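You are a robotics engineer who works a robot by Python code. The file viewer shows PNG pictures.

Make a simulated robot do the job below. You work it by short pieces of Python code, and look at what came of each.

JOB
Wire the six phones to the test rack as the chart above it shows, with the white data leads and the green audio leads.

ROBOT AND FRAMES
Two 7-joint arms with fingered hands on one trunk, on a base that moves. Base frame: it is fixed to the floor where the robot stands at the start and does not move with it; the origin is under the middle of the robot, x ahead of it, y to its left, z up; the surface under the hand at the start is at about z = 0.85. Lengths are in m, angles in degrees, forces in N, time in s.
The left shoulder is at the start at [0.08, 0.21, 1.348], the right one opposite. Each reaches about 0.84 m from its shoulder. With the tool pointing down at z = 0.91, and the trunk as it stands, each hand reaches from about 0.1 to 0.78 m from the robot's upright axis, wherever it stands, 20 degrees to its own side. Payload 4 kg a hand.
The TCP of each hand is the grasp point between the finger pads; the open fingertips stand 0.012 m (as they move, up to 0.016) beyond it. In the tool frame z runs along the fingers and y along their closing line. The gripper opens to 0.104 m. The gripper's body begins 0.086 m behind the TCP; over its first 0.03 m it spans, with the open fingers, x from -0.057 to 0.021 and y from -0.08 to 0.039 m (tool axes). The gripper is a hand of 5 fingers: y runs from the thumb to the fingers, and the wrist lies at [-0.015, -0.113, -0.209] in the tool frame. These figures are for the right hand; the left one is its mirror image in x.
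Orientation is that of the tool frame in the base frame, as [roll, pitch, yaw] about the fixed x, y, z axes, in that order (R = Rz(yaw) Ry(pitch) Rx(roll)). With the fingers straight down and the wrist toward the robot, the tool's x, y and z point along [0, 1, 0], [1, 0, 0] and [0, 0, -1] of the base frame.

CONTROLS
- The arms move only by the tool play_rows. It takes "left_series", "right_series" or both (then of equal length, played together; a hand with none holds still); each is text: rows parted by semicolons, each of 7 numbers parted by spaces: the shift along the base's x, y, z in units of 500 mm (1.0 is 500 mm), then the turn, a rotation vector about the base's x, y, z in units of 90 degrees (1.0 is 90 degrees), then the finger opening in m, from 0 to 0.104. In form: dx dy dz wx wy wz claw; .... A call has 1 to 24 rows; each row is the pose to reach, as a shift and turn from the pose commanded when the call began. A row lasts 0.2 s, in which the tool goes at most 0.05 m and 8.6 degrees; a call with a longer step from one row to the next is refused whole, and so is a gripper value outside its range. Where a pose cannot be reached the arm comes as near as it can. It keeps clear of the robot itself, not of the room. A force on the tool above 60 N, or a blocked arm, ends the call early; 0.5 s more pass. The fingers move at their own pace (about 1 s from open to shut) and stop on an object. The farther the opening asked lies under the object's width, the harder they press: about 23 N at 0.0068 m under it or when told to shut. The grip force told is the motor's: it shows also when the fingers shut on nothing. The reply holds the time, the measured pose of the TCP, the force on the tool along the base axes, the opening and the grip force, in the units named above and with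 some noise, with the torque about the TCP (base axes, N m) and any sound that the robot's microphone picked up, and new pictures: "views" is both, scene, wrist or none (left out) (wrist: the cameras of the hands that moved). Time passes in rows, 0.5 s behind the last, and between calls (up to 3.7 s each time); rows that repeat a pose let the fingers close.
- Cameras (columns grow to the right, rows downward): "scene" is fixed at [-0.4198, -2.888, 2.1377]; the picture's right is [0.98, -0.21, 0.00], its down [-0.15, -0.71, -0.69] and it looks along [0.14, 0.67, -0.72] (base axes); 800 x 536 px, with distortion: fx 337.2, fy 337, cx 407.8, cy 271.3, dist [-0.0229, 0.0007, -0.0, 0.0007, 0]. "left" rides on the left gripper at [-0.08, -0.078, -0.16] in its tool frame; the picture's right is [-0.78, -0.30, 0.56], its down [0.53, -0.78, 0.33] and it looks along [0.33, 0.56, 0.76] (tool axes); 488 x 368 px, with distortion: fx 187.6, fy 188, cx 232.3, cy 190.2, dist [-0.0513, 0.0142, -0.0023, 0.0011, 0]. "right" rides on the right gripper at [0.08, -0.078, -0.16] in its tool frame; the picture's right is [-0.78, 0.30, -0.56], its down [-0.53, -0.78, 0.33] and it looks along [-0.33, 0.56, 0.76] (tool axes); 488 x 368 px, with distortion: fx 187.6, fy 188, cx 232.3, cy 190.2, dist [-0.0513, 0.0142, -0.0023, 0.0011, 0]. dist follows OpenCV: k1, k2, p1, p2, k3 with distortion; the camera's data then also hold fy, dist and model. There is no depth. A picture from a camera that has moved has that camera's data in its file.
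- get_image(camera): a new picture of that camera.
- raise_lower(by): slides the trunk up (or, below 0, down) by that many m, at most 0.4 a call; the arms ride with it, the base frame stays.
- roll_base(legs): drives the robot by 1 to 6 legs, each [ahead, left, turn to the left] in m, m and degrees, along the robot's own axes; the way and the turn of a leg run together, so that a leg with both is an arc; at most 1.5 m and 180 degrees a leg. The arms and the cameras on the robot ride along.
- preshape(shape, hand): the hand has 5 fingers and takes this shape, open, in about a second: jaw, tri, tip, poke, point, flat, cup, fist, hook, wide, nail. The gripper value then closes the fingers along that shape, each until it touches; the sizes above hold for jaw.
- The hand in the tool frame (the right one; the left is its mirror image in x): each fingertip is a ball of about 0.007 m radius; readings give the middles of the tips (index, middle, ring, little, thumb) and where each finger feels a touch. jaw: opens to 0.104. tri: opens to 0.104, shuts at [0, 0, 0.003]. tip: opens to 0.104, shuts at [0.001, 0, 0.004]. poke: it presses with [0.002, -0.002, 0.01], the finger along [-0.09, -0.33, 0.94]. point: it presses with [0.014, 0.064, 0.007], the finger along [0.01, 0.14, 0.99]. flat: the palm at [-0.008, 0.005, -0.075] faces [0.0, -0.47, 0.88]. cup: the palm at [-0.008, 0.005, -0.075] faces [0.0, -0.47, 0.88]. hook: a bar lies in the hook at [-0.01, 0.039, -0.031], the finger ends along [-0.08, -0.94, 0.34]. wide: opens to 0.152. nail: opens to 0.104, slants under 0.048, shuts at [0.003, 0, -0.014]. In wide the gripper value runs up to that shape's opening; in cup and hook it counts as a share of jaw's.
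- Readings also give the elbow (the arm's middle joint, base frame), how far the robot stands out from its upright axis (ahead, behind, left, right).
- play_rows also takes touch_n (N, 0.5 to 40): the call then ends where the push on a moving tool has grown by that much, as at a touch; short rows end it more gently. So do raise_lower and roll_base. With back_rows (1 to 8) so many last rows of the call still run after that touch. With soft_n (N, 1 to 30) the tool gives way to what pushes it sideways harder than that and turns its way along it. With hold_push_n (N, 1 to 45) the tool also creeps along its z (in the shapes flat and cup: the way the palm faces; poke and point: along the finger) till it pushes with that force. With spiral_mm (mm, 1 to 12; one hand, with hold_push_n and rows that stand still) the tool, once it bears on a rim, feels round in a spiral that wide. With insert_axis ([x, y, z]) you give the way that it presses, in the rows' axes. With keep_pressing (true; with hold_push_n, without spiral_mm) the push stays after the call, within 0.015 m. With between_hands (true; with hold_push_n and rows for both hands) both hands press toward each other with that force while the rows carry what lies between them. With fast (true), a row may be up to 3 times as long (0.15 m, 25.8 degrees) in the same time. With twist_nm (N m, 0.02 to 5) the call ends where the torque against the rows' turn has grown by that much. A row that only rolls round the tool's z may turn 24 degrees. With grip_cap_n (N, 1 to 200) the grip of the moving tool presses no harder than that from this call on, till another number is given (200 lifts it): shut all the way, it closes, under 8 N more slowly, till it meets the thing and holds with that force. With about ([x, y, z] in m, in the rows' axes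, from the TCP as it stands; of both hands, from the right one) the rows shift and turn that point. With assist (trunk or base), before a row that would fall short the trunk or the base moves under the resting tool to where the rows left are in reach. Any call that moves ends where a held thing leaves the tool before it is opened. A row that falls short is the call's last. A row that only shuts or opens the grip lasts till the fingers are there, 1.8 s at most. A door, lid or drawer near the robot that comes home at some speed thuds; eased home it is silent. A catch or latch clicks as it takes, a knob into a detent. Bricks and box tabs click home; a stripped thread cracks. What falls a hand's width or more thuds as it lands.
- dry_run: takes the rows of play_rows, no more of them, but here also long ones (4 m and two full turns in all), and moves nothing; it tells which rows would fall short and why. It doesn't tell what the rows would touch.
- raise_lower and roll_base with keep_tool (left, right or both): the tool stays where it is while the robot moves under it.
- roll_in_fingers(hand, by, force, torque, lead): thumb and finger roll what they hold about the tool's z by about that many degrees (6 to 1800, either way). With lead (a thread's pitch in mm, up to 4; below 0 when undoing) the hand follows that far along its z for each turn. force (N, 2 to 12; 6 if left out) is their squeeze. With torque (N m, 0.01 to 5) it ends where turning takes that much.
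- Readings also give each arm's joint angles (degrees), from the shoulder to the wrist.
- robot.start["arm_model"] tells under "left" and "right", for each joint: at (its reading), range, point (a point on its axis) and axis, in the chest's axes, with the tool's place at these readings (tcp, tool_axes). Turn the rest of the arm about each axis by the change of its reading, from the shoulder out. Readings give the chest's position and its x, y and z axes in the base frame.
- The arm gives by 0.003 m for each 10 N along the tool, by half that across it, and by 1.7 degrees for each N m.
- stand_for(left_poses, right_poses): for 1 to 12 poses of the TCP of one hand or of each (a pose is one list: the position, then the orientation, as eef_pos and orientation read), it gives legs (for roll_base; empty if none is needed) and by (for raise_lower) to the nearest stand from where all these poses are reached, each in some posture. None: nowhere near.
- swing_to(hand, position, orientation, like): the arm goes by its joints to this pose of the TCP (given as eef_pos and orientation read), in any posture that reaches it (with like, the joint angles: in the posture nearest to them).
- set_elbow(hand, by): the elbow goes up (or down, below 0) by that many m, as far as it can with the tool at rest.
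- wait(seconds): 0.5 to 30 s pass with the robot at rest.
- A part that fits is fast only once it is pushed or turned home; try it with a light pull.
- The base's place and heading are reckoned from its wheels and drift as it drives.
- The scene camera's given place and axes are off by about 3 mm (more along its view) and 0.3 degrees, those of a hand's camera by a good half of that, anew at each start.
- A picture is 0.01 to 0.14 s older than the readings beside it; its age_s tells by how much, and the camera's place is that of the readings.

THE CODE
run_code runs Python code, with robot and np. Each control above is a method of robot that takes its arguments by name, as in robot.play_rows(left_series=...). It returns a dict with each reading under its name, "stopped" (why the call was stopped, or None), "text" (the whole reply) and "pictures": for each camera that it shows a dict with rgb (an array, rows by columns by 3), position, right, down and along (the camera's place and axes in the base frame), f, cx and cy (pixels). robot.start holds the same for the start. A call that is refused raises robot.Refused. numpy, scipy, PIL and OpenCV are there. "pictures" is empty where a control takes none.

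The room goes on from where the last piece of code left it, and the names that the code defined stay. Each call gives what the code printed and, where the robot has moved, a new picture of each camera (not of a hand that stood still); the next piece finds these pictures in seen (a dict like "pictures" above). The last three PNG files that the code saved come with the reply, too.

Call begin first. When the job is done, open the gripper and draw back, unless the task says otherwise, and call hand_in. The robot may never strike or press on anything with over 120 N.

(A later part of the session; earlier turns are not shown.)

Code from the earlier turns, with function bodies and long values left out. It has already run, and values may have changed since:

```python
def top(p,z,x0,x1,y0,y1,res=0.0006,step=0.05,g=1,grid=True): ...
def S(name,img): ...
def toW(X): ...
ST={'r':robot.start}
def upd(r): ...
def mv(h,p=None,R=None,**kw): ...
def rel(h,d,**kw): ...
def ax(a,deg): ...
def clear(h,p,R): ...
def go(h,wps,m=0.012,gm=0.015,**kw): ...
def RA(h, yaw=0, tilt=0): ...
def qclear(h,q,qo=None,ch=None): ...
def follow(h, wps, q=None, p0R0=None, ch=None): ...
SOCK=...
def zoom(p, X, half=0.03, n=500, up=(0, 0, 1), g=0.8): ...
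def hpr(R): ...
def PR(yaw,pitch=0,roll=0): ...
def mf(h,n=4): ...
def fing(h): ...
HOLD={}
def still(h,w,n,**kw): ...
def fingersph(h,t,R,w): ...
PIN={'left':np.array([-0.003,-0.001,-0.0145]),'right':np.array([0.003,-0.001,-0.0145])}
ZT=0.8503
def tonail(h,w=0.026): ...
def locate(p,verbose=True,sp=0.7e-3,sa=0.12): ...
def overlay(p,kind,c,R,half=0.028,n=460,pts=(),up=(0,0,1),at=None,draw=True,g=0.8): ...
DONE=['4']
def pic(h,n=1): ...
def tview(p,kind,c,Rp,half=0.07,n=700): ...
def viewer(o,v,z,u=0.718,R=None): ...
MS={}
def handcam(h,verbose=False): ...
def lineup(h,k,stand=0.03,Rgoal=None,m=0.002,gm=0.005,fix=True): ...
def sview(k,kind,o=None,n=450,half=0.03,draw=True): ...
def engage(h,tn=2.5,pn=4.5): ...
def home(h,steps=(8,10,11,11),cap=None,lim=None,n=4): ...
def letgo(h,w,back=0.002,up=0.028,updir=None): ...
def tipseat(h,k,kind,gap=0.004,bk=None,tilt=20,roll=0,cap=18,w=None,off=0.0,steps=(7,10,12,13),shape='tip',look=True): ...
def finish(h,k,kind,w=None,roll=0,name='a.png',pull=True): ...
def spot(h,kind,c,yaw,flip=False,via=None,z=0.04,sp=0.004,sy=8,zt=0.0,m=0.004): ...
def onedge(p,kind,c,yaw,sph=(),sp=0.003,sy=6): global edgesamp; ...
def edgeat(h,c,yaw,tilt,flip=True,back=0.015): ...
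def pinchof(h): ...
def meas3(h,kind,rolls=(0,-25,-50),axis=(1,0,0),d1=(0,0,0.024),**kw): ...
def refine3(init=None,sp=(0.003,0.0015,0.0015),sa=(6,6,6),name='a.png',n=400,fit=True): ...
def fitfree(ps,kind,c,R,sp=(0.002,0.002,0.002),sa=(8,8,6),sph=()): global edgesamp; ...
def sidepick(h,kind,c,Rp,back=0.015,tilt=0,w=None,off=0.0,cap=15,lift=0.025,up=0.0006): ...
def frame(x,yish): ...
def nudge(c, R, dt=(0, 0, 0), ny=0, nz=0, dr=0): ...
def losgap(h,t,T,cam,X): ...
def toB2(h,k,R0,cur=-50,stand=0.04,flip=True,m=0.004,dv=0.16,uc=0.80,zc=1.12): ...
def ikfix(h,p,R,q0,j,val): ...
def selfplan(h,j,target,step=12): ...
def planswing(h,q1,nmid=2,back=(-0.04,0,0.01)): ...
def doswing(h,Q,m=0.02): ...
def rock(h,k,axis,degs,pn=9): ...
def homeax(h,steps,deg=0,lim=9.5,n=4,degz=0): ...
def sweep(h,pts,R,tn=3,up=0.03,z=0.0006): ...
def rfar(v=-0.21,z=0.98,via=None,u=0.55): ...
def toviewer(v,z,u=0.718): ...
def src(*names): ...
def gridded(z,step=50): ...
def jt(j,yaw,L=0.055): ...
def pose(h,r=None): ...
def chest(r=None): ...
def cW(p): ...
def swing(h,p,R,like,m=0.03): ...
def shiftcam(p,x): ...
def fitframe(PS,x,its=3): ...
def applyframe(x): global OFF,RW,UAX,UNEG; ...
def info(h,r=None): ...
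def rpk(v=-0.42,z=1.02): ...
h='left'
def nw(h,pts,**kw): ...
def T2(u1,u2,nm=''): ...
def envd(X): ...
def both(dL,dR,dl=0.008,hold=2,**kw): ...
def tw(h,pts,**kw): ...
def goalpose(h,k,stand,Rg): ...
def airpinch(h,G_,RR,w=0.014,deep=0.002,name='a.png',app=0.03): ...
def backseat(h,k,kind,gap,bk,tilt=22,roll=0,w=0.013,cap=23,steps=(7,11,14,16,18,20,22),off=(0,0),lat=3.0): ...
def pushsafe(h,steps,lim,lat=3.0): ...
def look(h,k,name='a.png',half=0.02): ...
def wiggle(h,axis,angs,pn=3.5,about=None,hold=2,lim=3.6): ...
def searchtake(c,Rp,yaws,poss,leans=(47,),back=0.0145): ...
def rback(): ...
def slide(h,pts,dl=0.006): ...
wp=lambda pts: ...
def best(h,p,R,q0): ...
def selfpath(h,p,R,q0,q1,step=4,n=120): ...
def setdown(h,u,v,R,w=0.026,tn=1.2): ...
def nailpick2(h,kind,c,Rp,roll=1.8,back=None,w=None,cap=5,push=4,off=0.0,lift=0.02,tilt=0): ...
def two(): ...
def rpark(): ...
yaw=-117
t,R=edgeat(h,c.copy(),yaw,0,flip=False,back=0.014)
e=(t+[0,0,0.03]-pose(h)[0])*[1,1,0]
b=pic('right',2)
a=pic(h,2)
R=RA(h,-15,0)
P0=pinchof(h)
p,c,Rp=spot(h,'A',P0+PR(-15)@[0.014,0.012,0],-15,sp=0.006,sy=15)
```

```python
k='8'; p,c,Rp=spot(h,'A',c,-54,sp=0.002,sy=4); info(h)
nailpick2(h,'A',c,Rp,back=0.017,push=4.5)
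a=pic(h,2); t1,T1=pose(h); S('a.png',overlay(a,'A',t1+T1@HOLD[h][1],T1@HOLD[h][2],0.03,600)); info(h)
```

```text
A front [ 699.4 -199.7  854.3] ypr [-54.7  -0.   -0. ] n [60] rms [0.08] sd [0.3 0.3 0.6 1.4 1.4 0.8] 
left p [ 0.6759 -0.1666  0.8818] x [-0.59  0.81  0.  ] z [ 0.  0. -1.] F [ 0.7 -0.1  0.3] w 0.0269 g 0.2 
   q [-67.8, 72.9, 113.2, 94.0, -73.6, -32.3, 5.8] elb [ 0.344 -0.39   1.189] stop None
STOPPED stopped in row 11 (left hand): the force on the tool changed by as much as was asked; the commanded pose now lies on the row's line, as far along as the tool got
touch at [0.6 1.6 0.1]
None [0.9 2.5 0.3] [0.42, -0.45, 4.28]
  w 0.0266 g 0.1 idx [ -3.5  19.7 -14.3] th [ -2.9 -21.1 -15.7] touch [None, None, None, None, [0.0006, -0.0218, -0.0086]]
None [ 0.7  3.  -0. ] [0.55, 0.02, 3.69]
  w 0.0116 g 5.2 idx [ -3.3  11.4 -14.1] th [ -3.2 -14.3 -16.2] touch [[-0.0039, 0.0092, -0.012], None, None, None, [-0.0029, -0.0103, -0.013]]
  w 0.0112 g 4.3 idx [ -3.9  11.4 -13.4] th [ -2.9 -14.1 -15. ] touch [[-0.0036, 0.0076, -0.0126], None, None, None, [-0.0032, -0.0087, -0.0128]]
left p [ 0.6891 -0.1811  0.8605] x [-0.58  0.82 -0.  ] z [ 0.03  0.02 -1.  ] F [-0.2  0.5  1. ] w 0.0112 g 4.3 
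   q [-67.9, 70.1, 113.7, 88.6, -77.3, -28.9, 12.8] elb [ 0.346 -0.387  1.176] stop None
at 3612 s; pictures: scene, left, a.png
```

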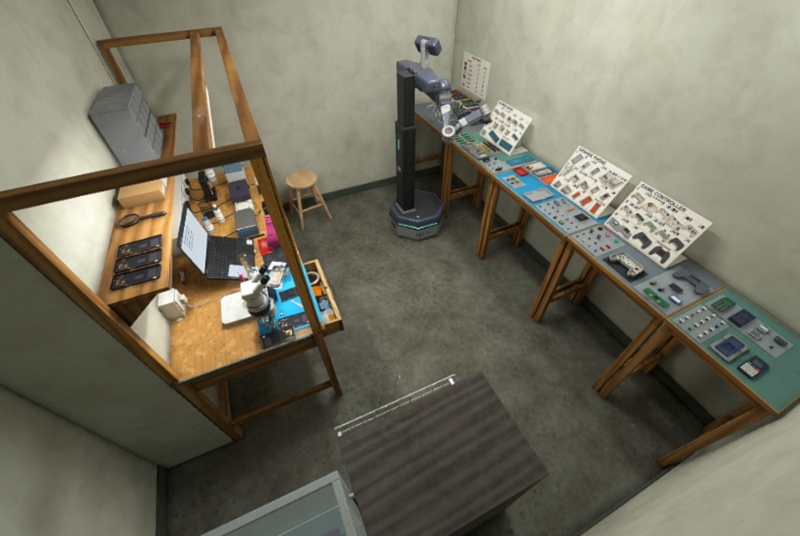

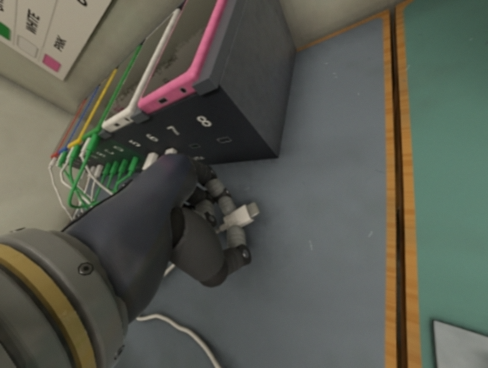

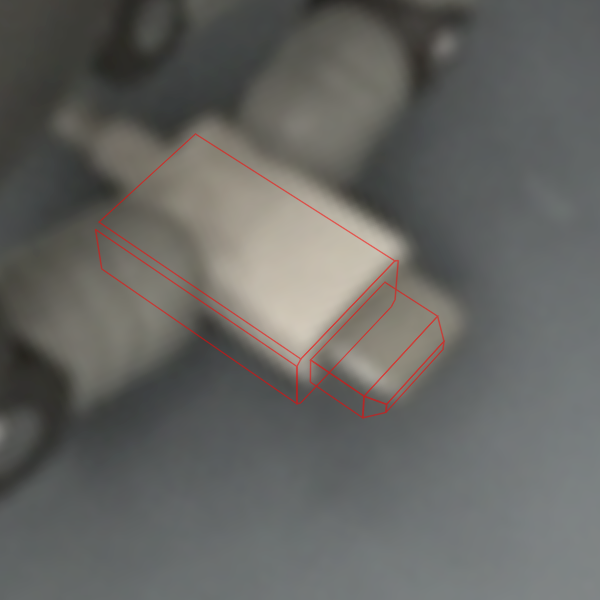

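```python
still(h,0.0,2,grip_cap_n=6.5); fing(h); kind='A'
nw(h,[([0.685,-0.17,0.91],RA(h,-30,1)),([0.69,-0.13,0.96],RA(h,-5,4)),([0.695,-0.115,0.984],RA(h,0,5))],dl=0.012,da=5,chunk=8,hold=1); fing(h); info(h)
if toW(ST['r']['left_elbow'])[2]>1.15: upd(robot.set_elbow(hand=h,by=-0.06)); info(h)
for vv,uu in ((-0.30,0.718),(-0.40,0.718),(-0.40,0.70),(-0.43,0.70)):
    pv,Rv=viewer('right',vv,0.965,uu); print(vv,uu,clear('right',pv,Rv))
rpk(-0.48,1.06); toviewer(-0.115-0.185,0.965)
t1,T1=pose(h); HOLD[h]=('A',T1.T@(t1+T1@PIN[h]+PR(0,-5)@[0.018,0.0,-0.003]-t1),T1.T@PR(0,-5,3))
c,R=meas3(h,'A',rolls=(0,-22,12),sp=(0.003,0.0015,0.003),sa=(6,6,4),n=460); M=MS['m']; print(hpr(R)); fing(h)
```

```text
w 0.0109 g 6.7 idx [ -4.   12.2 -13.6] th [ -2.9 -14.1 -15. ] touch [[-0.0032, 0.0065, -0.0136], None, None, None, [-0.0033, -0.0092, -0.0129]]
  w 0.0108 g 6.3 idx [ -4.   12.2 -13.6] th [ -2.9 -14.1 -15. ] touch [[-0.0028, 0.0067, -0.0127], None, None, None, [-0.0035, -0.0091, -0.0132]]
left p [ 0.6941 -0.1139  0.969 ] x [-1.   -0.   -0.09] z [ 0.09  0.   -1.  ] F [0.8 0.3 0.9] w 0.0108 g 6.3 
   q [-57.1, 77.3, 94.9, 82.1, -112.2, -65.6, 75.5] elb [ 0.398 -0.372  1.208] stop None
left p [ 0.6943 -0.1145  0.9689] x [-1.    0.   -0.09] z [ 0.09  0.   -1.  ] F [ 0.4 -0.6 -0.3] w 0.0108 g 6.3 
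   q [-56.8, 66.6, 82.2, 81.9, -98.9, -76.2, 72.5] elb [ 0.388 -0.357  1.151] stop None
-0.3 0.718 (np.float64(0.027), np.int64(11), 'table')
-0.4 0.718 (np.float64(0.023), np.int64(12), 'sign')
-0.4 0.7 (np.float64(0.025), np.int64(8), 'table')
-0.43 0.7 (np.float64(0.023), np.int64(8), 'table')
right p [ 0.55   -0.4808  1.0614] x [-0.14  0.81  0.58] z [-0.11  0.57 -0.82] F [-0.2 -0.2 -0.5] w 0.0004 g 2.9 
   q [90.1, 57.8, -87.3, 127.0, 78.6, -63.4, 31.9] elb [ 0.23  -0.786  1.11 ] stop None
arms [0.025 0.036]
locate right 3 0 shift [ 0.59  0.69 -1.12] rot [-0.1   0.03 -0.01] med 0.41
A tip [ 721.9 -116.   978.6] hpr [ 7.4 -2.4 12.1] sd [0.14 0.32 0.12 1.28 0.34 1.02] noise [8.8, 20.1, 8.5] {}
  rel. to pinch (mm) [18.  -2.6 13.9]
[ 7.4 -2.4 12.1]
  w 0.0105 g 6.8 idx [ -4.3  11.5 -14.3] th [ -2.9 -14.1 -15. ] touch [[-0.0025, 0.0061, -0.0104], None, None, None, [-0.0005, -0.0088, -0.009]]
at 3631 s; pictures: scene, right, left, a.png
```

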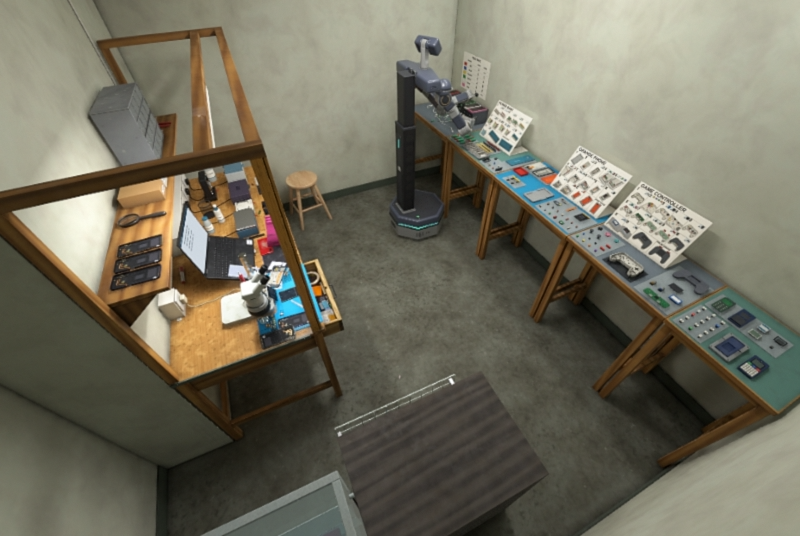

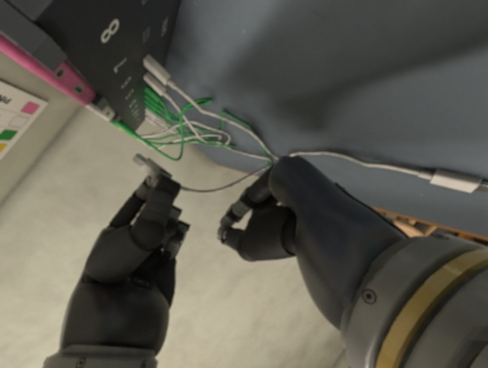

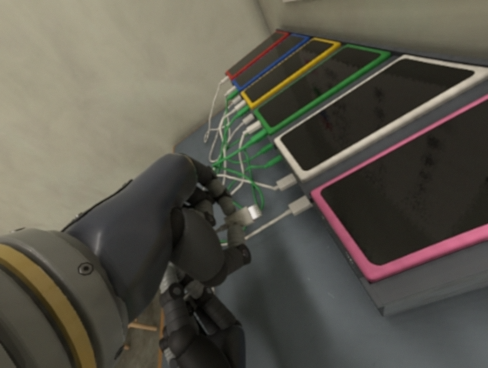

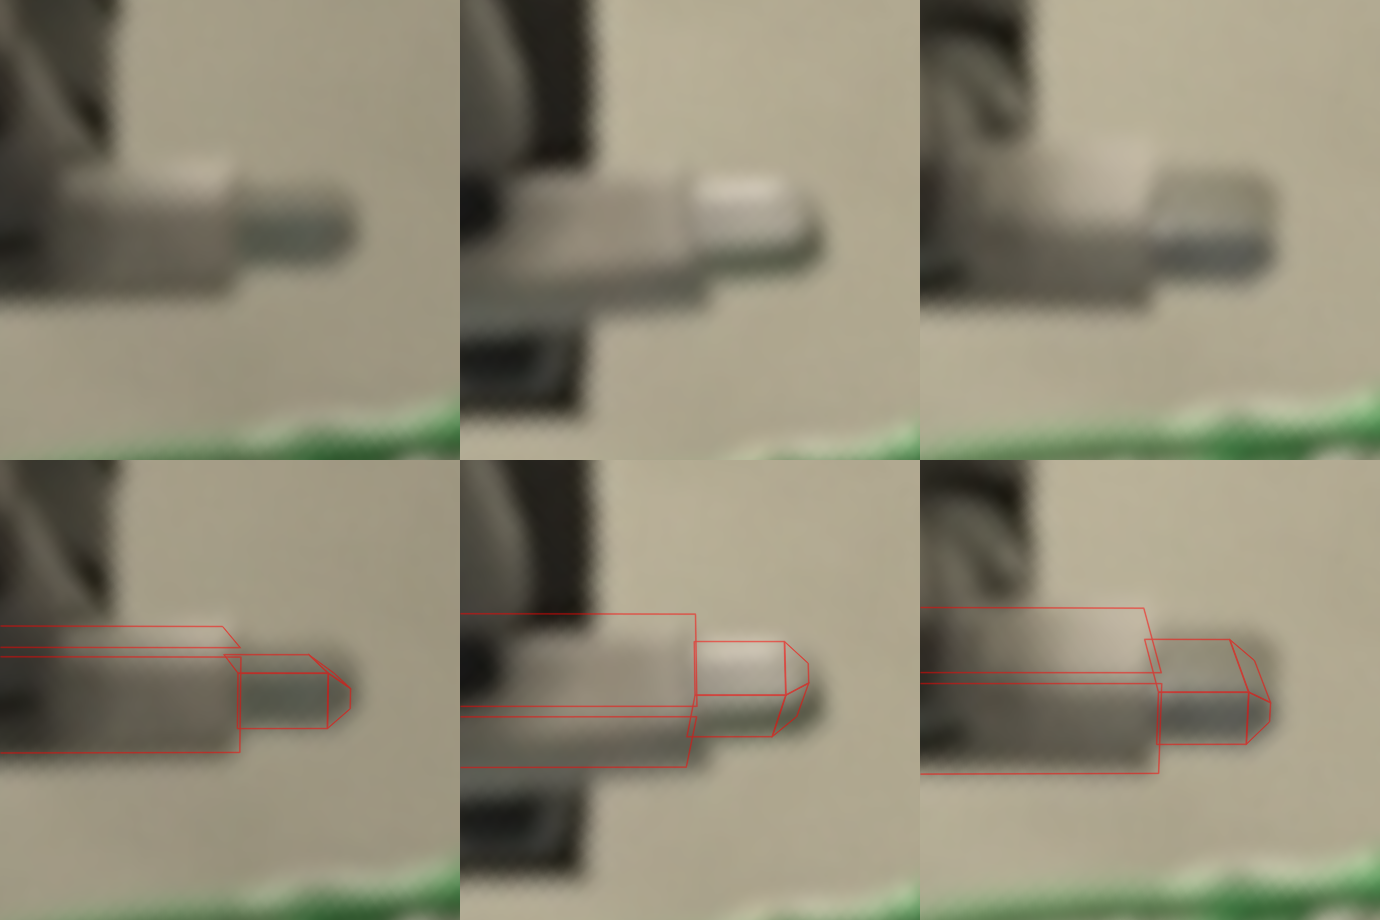

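```python
t_,T_=MS['m']['tT']; tip=c+R[:,0]*0.0083; R0_=PR(-1,0,13); c0=tip-R0_[:,0]*0.0083+[0.0004,0.001,0.0002]
c,R=refine3(init=(c0,R0_),sp=(0.001,0.001,0.001),sa=(3,2,0.5),n=460); print(hpr(R))
a,t1,T1=handcam(h); cc,RR_=t1+T1@HOLD[h][1],T1@HOLD[h][2]
S('b.png',np.hstack([overlay(a,'A',cc,RR_,0.02,600,draw=d,up=RR_[:,0],g=0.65) for d in (False,True)]))
```

```text
A tip [ 722.  -117.7  978.7] hpr [ 0.1 -2.  13.7] sd [0.13 0.29 0.11 1.04 0.3  0.43] noise [6.7, 22.4, 8.4] {}
  rel. to pinch (mm) [18.7 -0.5 13.5]
[ 0.1 -2.  13.7]
at 3631 s; pictures: a.png, b.png
```

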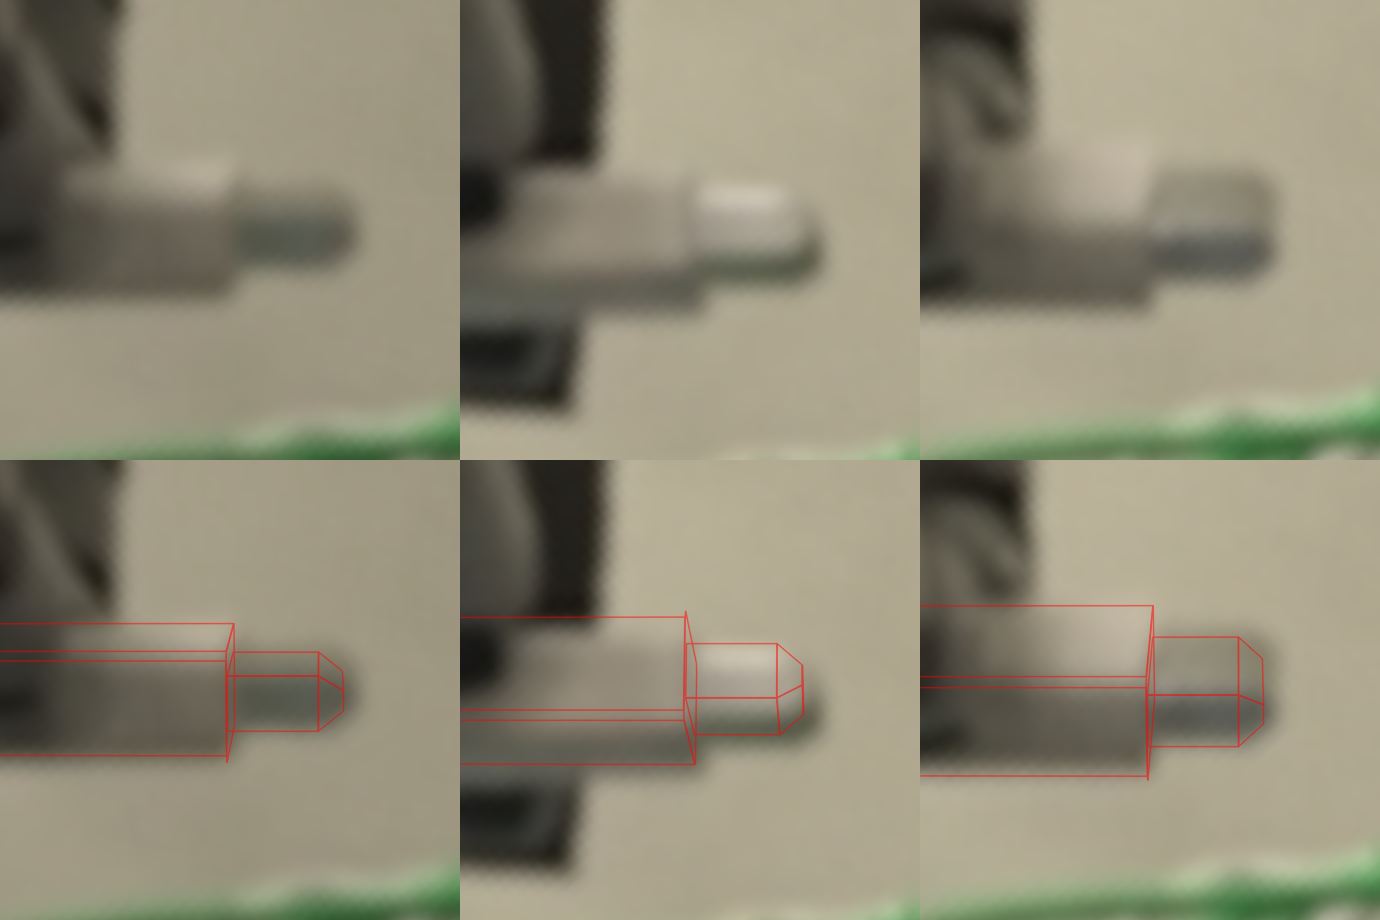

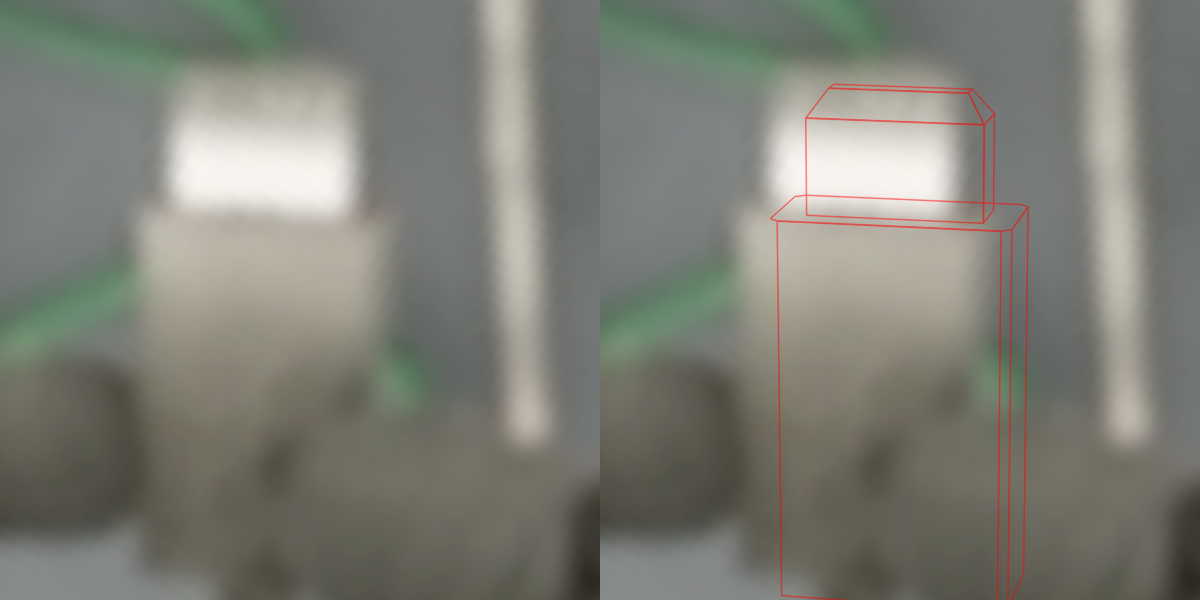

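```python
c2,R2=nudge(c,R,dt=(0.7,2.2,-0.5),nz=1); HOLD[h]=('A',T_.T@(c2-t_),T_.T@R2); refine3(init=(c2,R2),fit=False,name='b.png',n=360)
P=pinchof(h); t1,T1=pose(h); go(h,[(P-ax([1,0,0],-22)@T1@(T1.T@(P-t1)),ax([1,0,0],-22)@T1)],m=0.003,gm=0.004,chunk=8)
pv,Rv=viewer('right',-0.415,0.965,0.705); go('right',[(pv,Rv)],m=0.008,gm=0.008,chunk=8,hold=1)
tg,Tg=goalpose(h,k,-0.005,PR(0.1)); q,mm=follow(h,[(tg,Tg)]); print(q.round(0),mm,qclear(h,q),clear(h,tg,Tg),hpr(Tg@RA(h,0,0).T))
a=lineup(h,k,0.02); b=locate(pic('right',3),False); a,t1,T1=handcam(h); cc,RR_=t1+T1@HOLD[h][1],T1@HOLD[h][2]
S('a.png',np.hstack([overlay(a,'A',cc,RR_,0.02,500,up=RR_[:,0],g=0.65),overlay(b,'A',cc,RR_,0.035,500,g=0.7,pts=[SOCK[k]]),overlay(b,'A',cc,RR_,0.035,500,g=0.7,draw=False)]))
```

```text
rel. to pinch (mm) [19.6  1.7 12.6]
[-47.  67.  87.  63. -90. -71.  82.] 41.14307356687358 (np.float64(0.007786316939288888), np.float64(0.0644556828716453)) (np.float64(0.008), np.int64(8), 'rack') [  1.6   5.8 -13.6]
tip error [ 0.6 -0.1  1.2] hpr [0.1 0.4 0.3] hand [  1.7   6.2 -13.3] own shift [(np.float64(-0.3), np.float64(0.6), 0.96), (np.float64(0.5), np.float64(0.5), 0.95)]
tip error [ 0.8 -0.5  0.9] hpr [0.  0.4 0.3] hand [  1.6   6.2 -13.4] own shift [(np.float64(-0.3), np.float64(0.6), 0.97), (np.float64(0.5), np.float64(0.5), 0.95)]
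  w 0.0106 g 7.1 idx [ -4.3  11.5 -14.3] th [ -2.9 -14.1 -15. ] touch [[-0.0015, 0.0061, -0.0102], None, None, None, [-0.0015, -0.0084, -0.0093]]
at 3637 s; pictures: scene, right, left, b.png, a.png
```

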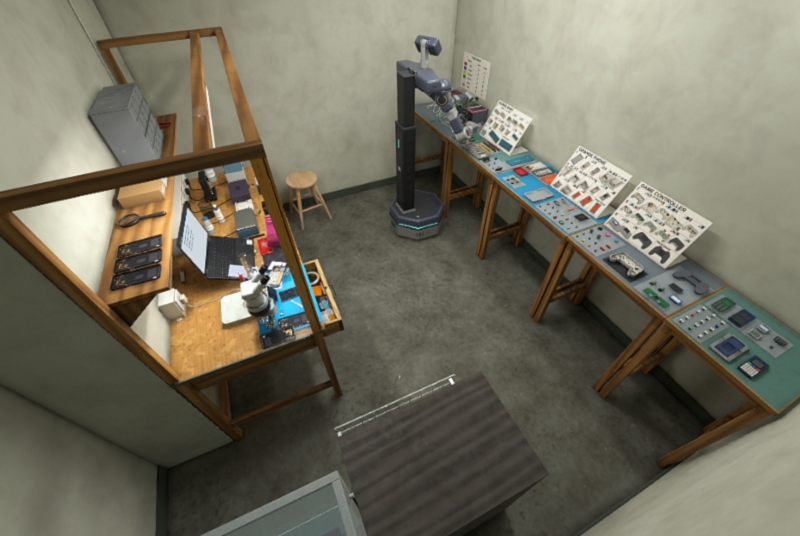

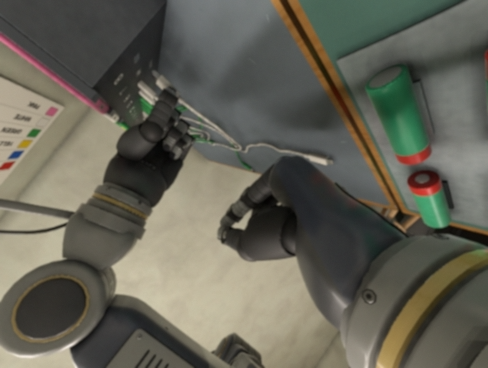

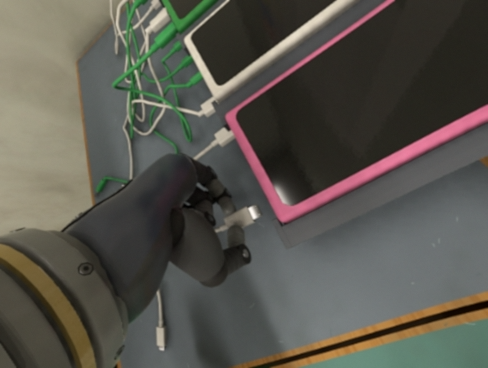

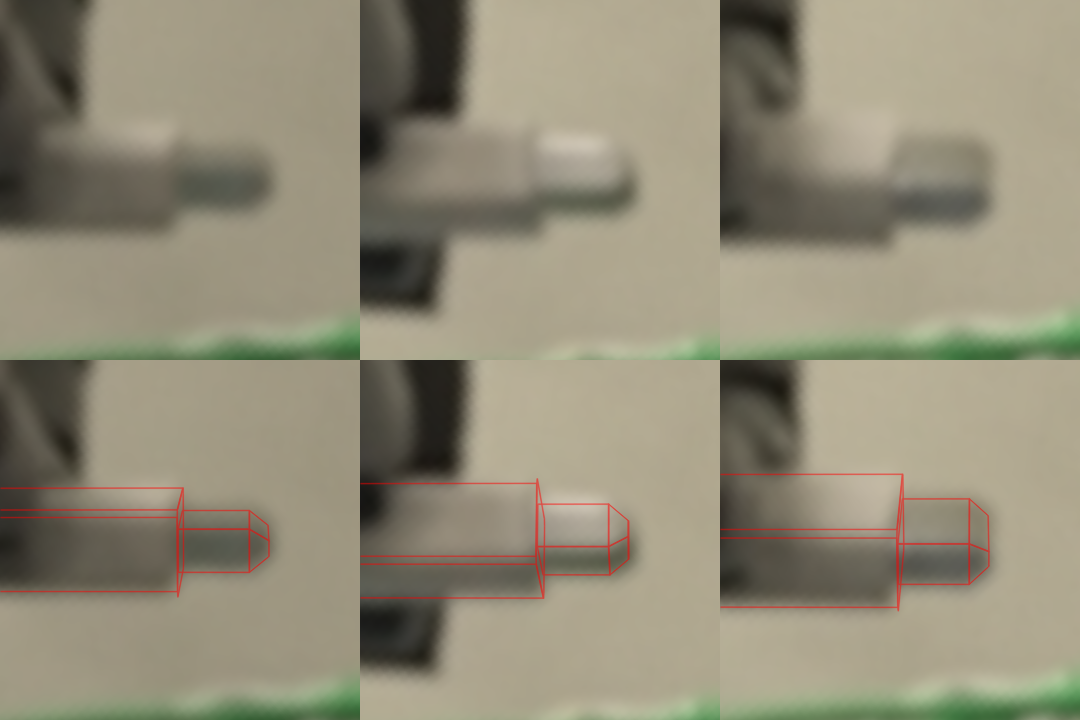

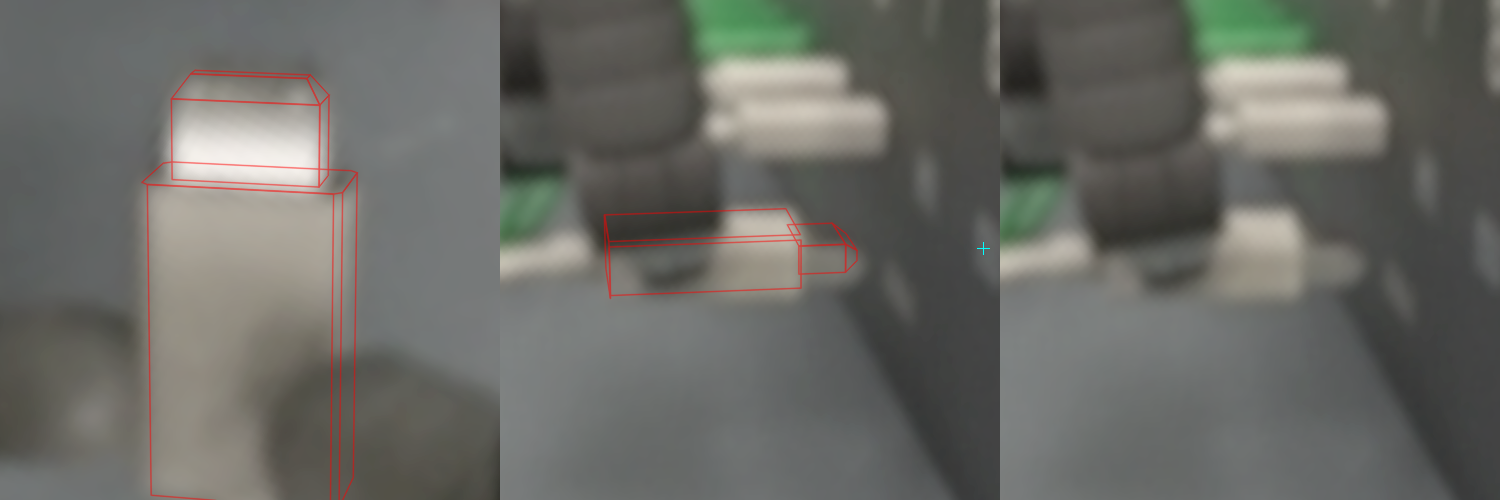

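```python
MS['err'][2]=-0.0004
D=engage(h,tn=1.5,pn=3.0); ims=[sview(k,'A',n=450,half=0.025)]
if D[0]>1.8:
    home(h,steps=(4,5),lim=7,n=5); ims.append(sview(k,'A',n=450,half=0.025))
    home(h,steps=(6,7),lim=7,n=4,cap=9); ims.append(sview(k,'A',n=450,half=0.025))
S('a.png',np.hstack(ims))
```

```text
before [-3.8  0.8  0.3]
STOPPED stopped in row 10 (left hand): the force on the tool changed by as much as was asked; the commanded pose now lies on the row's line, as far along as the tool got
touch [ 1.5  0.3 -0.5] {}
push [2.8 0.5 0. ] [-2.3 -0.1  0.1] {}
  w 0.0105 g 6.4 idx [ -4.3  11.5 -14.3] th [ -1.3 -13.9 -15.2] touch [[-0.0024, 0.0059, -0.0114], None, None, None, [-0.0019, -0.0086, -0.01]]
4 None [3.7 0.6 0. ] [-2.9 -0.1  0. ] {}
5 None [ 5.   0.8 -0.2] [-4.  -0.2  0.3] {}
  w 0.0102 g 6.1 idx [ -4.3  11.5 -14.3] th [ -1.3 -13.9 -15.2] touch [[-0.0019, 0.0056, -0.011], None, None, None, [-0.0031, -0.0086, -0.0099]]
  w 0.0101 g 8.9 idx [ -4.3  11.5 -14.3] th [ -2.1 -13.6 -16.1] touch [[-0.0016, 0.0071, -0.0102], None, None, None, [-0.0027, -0.0079, -0.0095]]
6 None [ 5.2  0.4 -0.1] [-4.6 -0.5  0.2] {}
7 None [ 7.1  0.1 -0. ] [-5.4 -0.5 -0. ] {}
  w 0.01 g 9.3 idx [ -4.3  11.5 -14.3] th [ -2.3 -12.7 -15.8] touch [[-0.0022, 0.007, -0.0112], None, None, None, [-0.0039, -0.0084, -0.0096]]
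at 3648 s; pictures: scene, left, a.png
```

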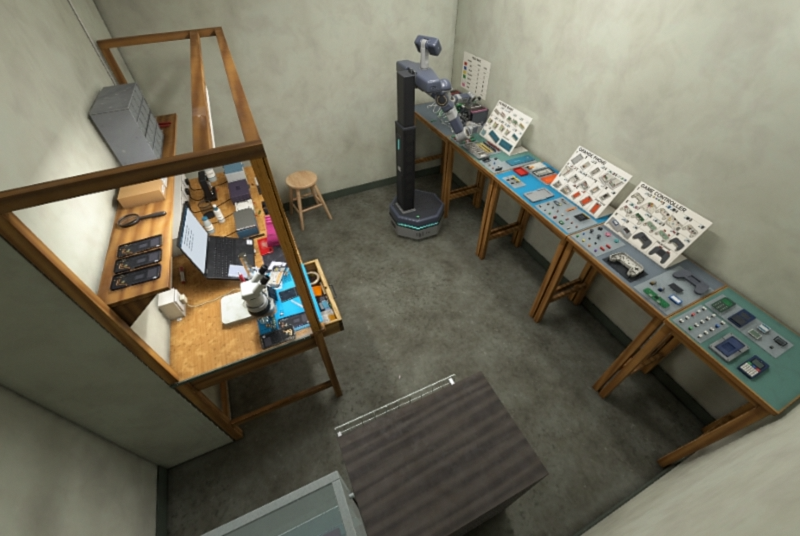

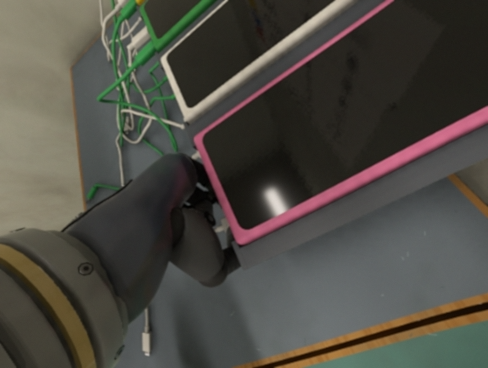

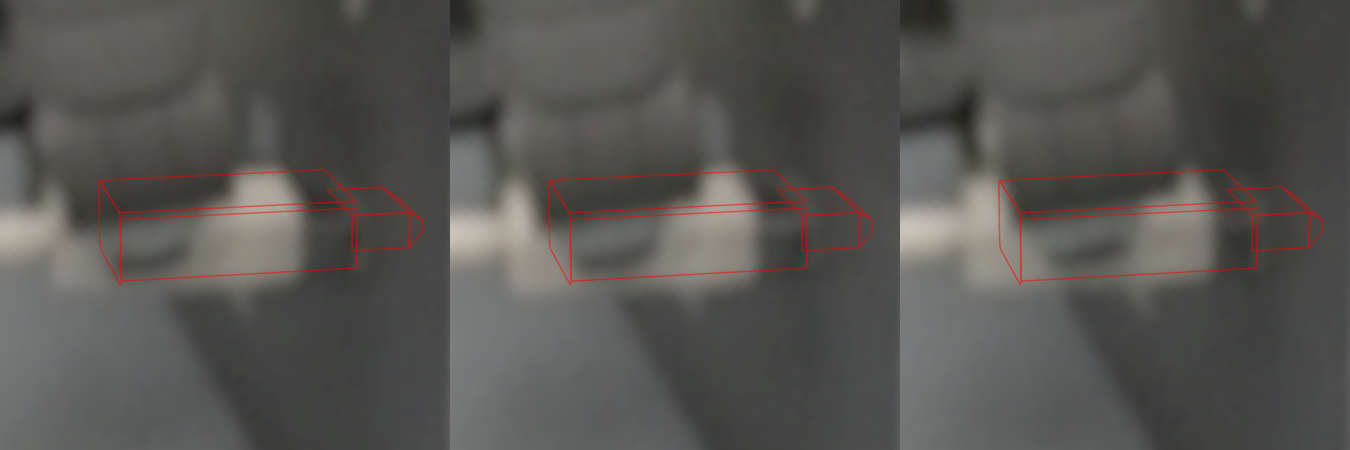

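```python
home(h,steps=(7.5,),lim=9,n=3)
letgo(h,0.019,back=0.001,updir=ax([1,0,0],-10)@np.array([0,0,1.]))
ok=tipseat(h,k,'A',gap=0.0045,cap=22,steps=(7,10,12,13,14,15)); print(ok)
if not ok: S('a.png',np.hstack([MS['pre'][0],MS['pre'][1],sview(k,'A')]))
else:
    finish(h,k,'A'); DONE.append(k); print(DONE)
```

```text
7.5 None [8.  0.2 0.1] [-4.7 -0.1  0.2] {}
  w 0.01 g 8.9 idx [ -4.3  11.5 -14.3] th [ -2.3 -12.7 -15.8] touch [[-0.0027, 0.007, -0.0116], None, None, None, [-0.0039, -0.0084, -0.01]]
F [-4.46 -0.21  0.22]
  w 0.0198 g 0.1 idx [ -3.1  17.1 -12.8] th [ -3.  -18.5 -15.3] touch None
hand error [2.  0.  0.8]
  w 0.0139 g 5.1 idx [-0.6 12.3  4.4] th [  0.1 -15.4   1.5] touch [[-0.001, 0.0067, 0.0036], None, None, None, [-0.0005, -0.008, 0.0021]]
  w 0.011 g 22.2 idx [-0.7 10.9  3.6] th [  1.2 -13.2   1.7] touch [[-0.0011, 0.0073, 0.0045], None, None, None, [0.0001, -0.0081, 0.0025]]
7 None [ 2.4  1.4 -0.5] [-3.7  1.   0.3] {}
10 None [2.8 2.6 0.3] [-7.1  1.3  0.2] {}
12 None [ 5.7  1.  -1.1] [-9.9  1.1  0.3] {}
13 None [7.8 0.8 0.3] [-9.   0.2  0.8] {'heard': 'snap'}
  w 0.0105 g 22.4 idx [-1.6 12.4  3.7] th [ -0.7 -13.4   2. ] touch [[-0.0003, 0.0082, 0.0039], None, None, None, [0.0001, -0.0076, 0.0025]]
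True
pull [-2.8 -2.5 -0.1] [-0.8  0.4  0.3] {}
{}
['4', '3', '1', 'Dblue', 'Dred', 'A', 'B', 'C', 'Ablue', 'Dyellow', 'Ayellow', 'D', 'Dgreen', '6', '5', 'Agreen', '8']
at 3680 s; pictures: scene, left, a.png
```

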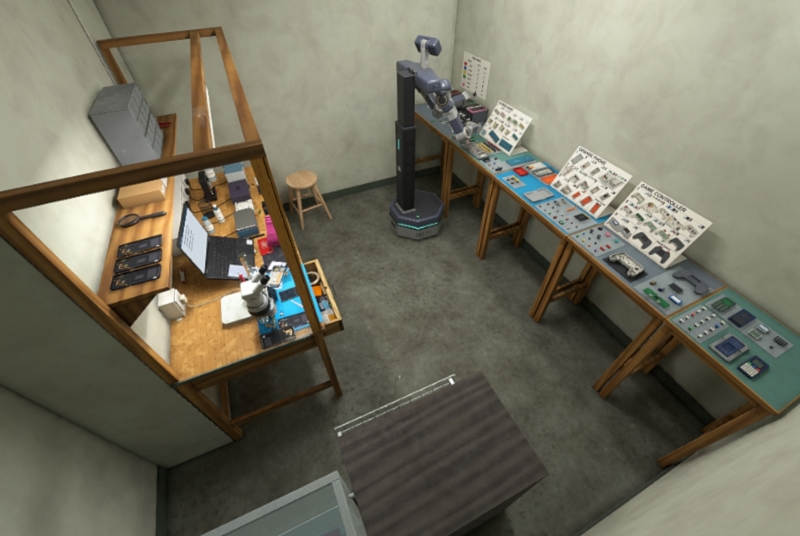

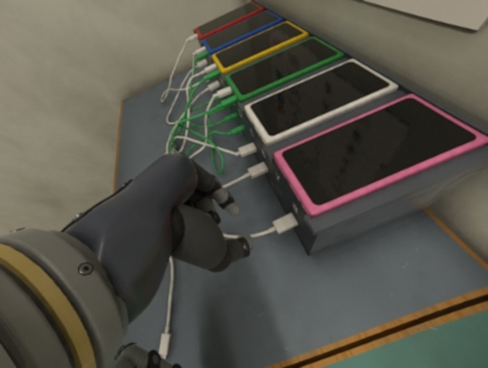

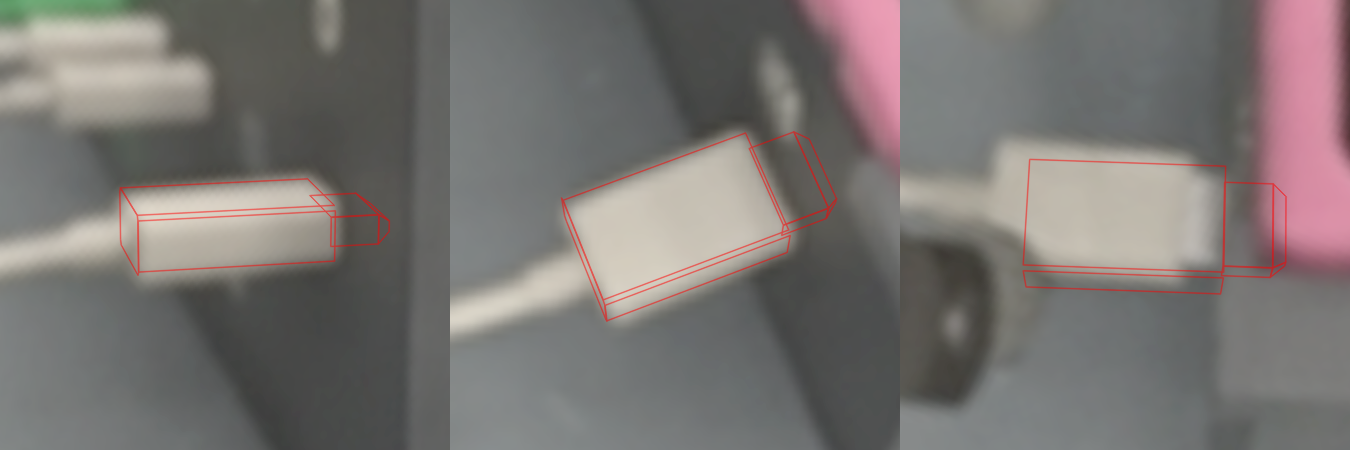

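```python
k='Dwhite'
go(h,[(np.array([0.66,-0.08,1.02]),RA(h,-10,10))],chunk=8,gm=0.003)
go('right',[(pose('right')[0]+[-0.05,-0.03,0.05],pose('right')[1]),([0.56,-0.50,1.06],RA('right',100,40))],m=0.005,gm=0.005,chunk=8); info('right')
go(h,[(np.array([0.56,0.08,1.0]),RA(h,-60,0)),(np.array([0.55,0.24,0.98]),RA(h,-100,0))],chunk=8,hold=2); info(h); a1=pic(h,2)
S('b.png',top(a1,ZT+0.005,0.44,0.78,-0.28,0.30,0.0005,0.02,g=0.8,grid=False))
```

```text
right p [ 0.56   -0.5003  1.0592] x [-0.14  0.75  0.64] z [-0.11  0.63 -0.77] F [-0.4  0.6  0.2] w 0.0004 g 3.1 
   q [93.2, 56.5, -86.8, 121.2, 87.1, -62.6, 23.3] elb [ 0.218 -0.781  1.105] stop None
left p [0.5479 0.2403 0.9815] x [ 0.17  0.98 -0.  ] z [-0. -0. -1.] F [0.2 0.2 0. ] w 0.0218 g 0.1 
   q [29.0, 59.5, 67.7, 79.2, -16.7, -111.0, -95.7] elb [ 0.488 -0.008  1.111] stop None
at 3691 s; pictures: scene, right, left, b.png
```

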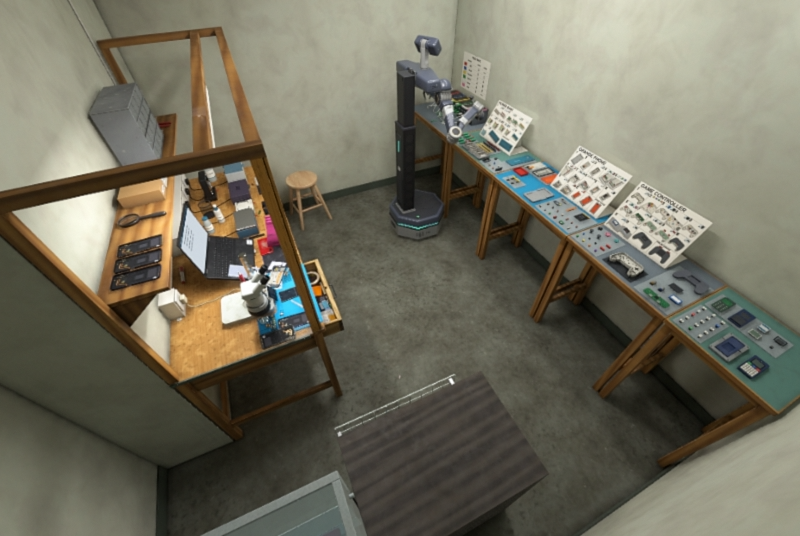

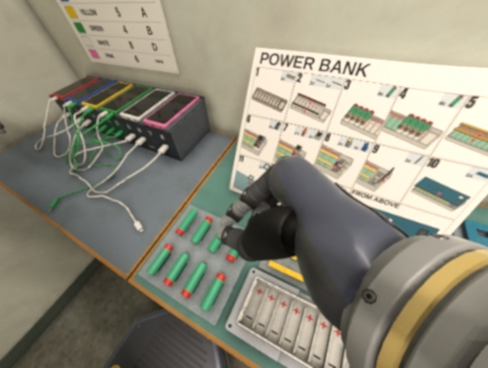

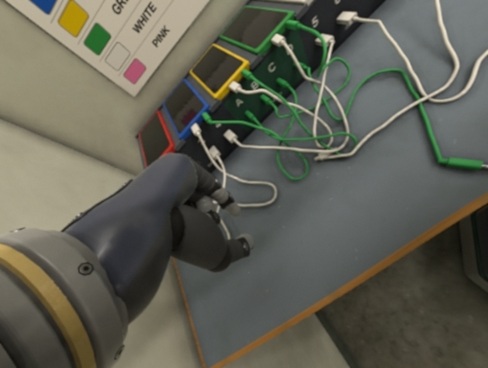

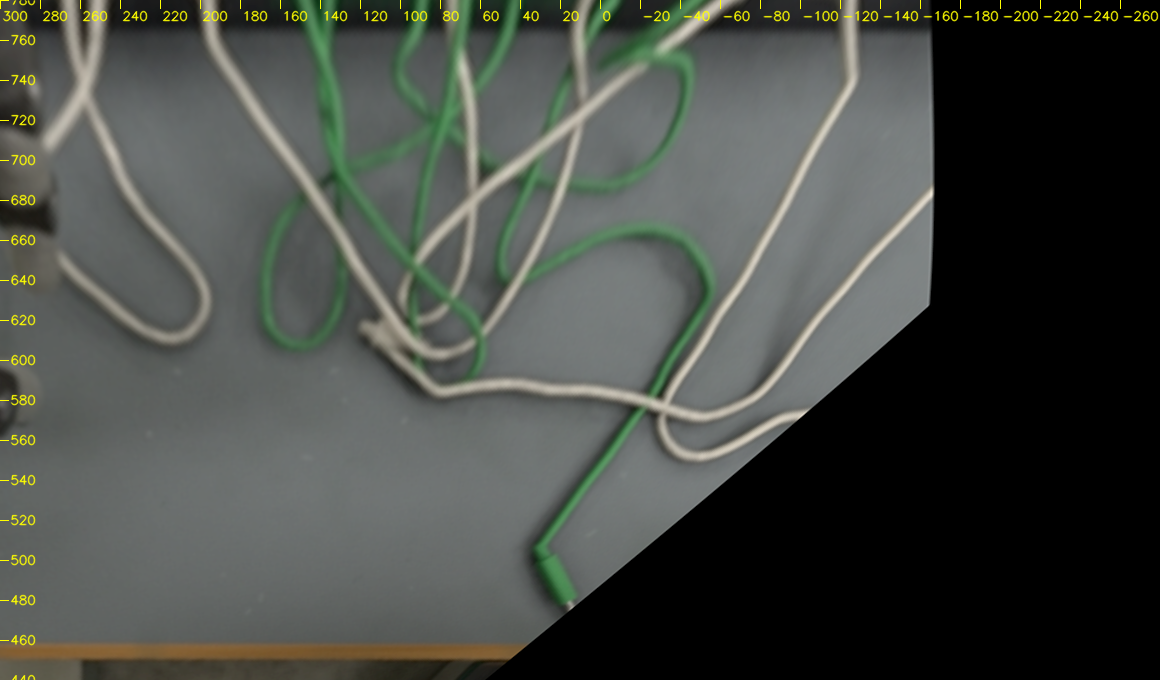

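```python
go(h,[(np.array([0.555,0.17,0.93]),RA(h,-85,10))],chunk=8,hold=2); info(h); a1=pic(h,2)
go(h,[(np.array([0.545,0.075,0.925]),RA(h,-15,20))],chunk=8,hold=2); info(h); a2=pic(h,2)
X=np.array([0.60,0.08,0.86]); z1,z2=zoom(a1,X,0.07,700),zoom(a2,X,0.07,700)
S('a.png',np.hstack([gridded(z1),gridded(z2)]))
```

```text
left p [0.5542 0.1696 0.9282] x [-0.08  0.98 -0.18] z [ 0.01 -0.18 -0.98] F [-0.8 -0.8  0.4] w 0.0218 g 0.1 
   q [13.8, 52.6, 81.1, 89.8, -14.4, -105.3, -82.0] elb [ 0.493 -0.08   1.082] stop None
left p [0.5466 0.0735 0.9267] x [-0.91  0.24 -0.35] z [ 0.34 -0.08 -0.94] F [-0.5 -0.4  0.4] w 0.0218 g 0.1 
   q [-35.7, 73.7, 124.2, 122.6, -16.4, -48.1, -35.7] elb [ 0.483 -0.302  1.199] stop None
at 3697 s; pictures: scene, left, a.png
```

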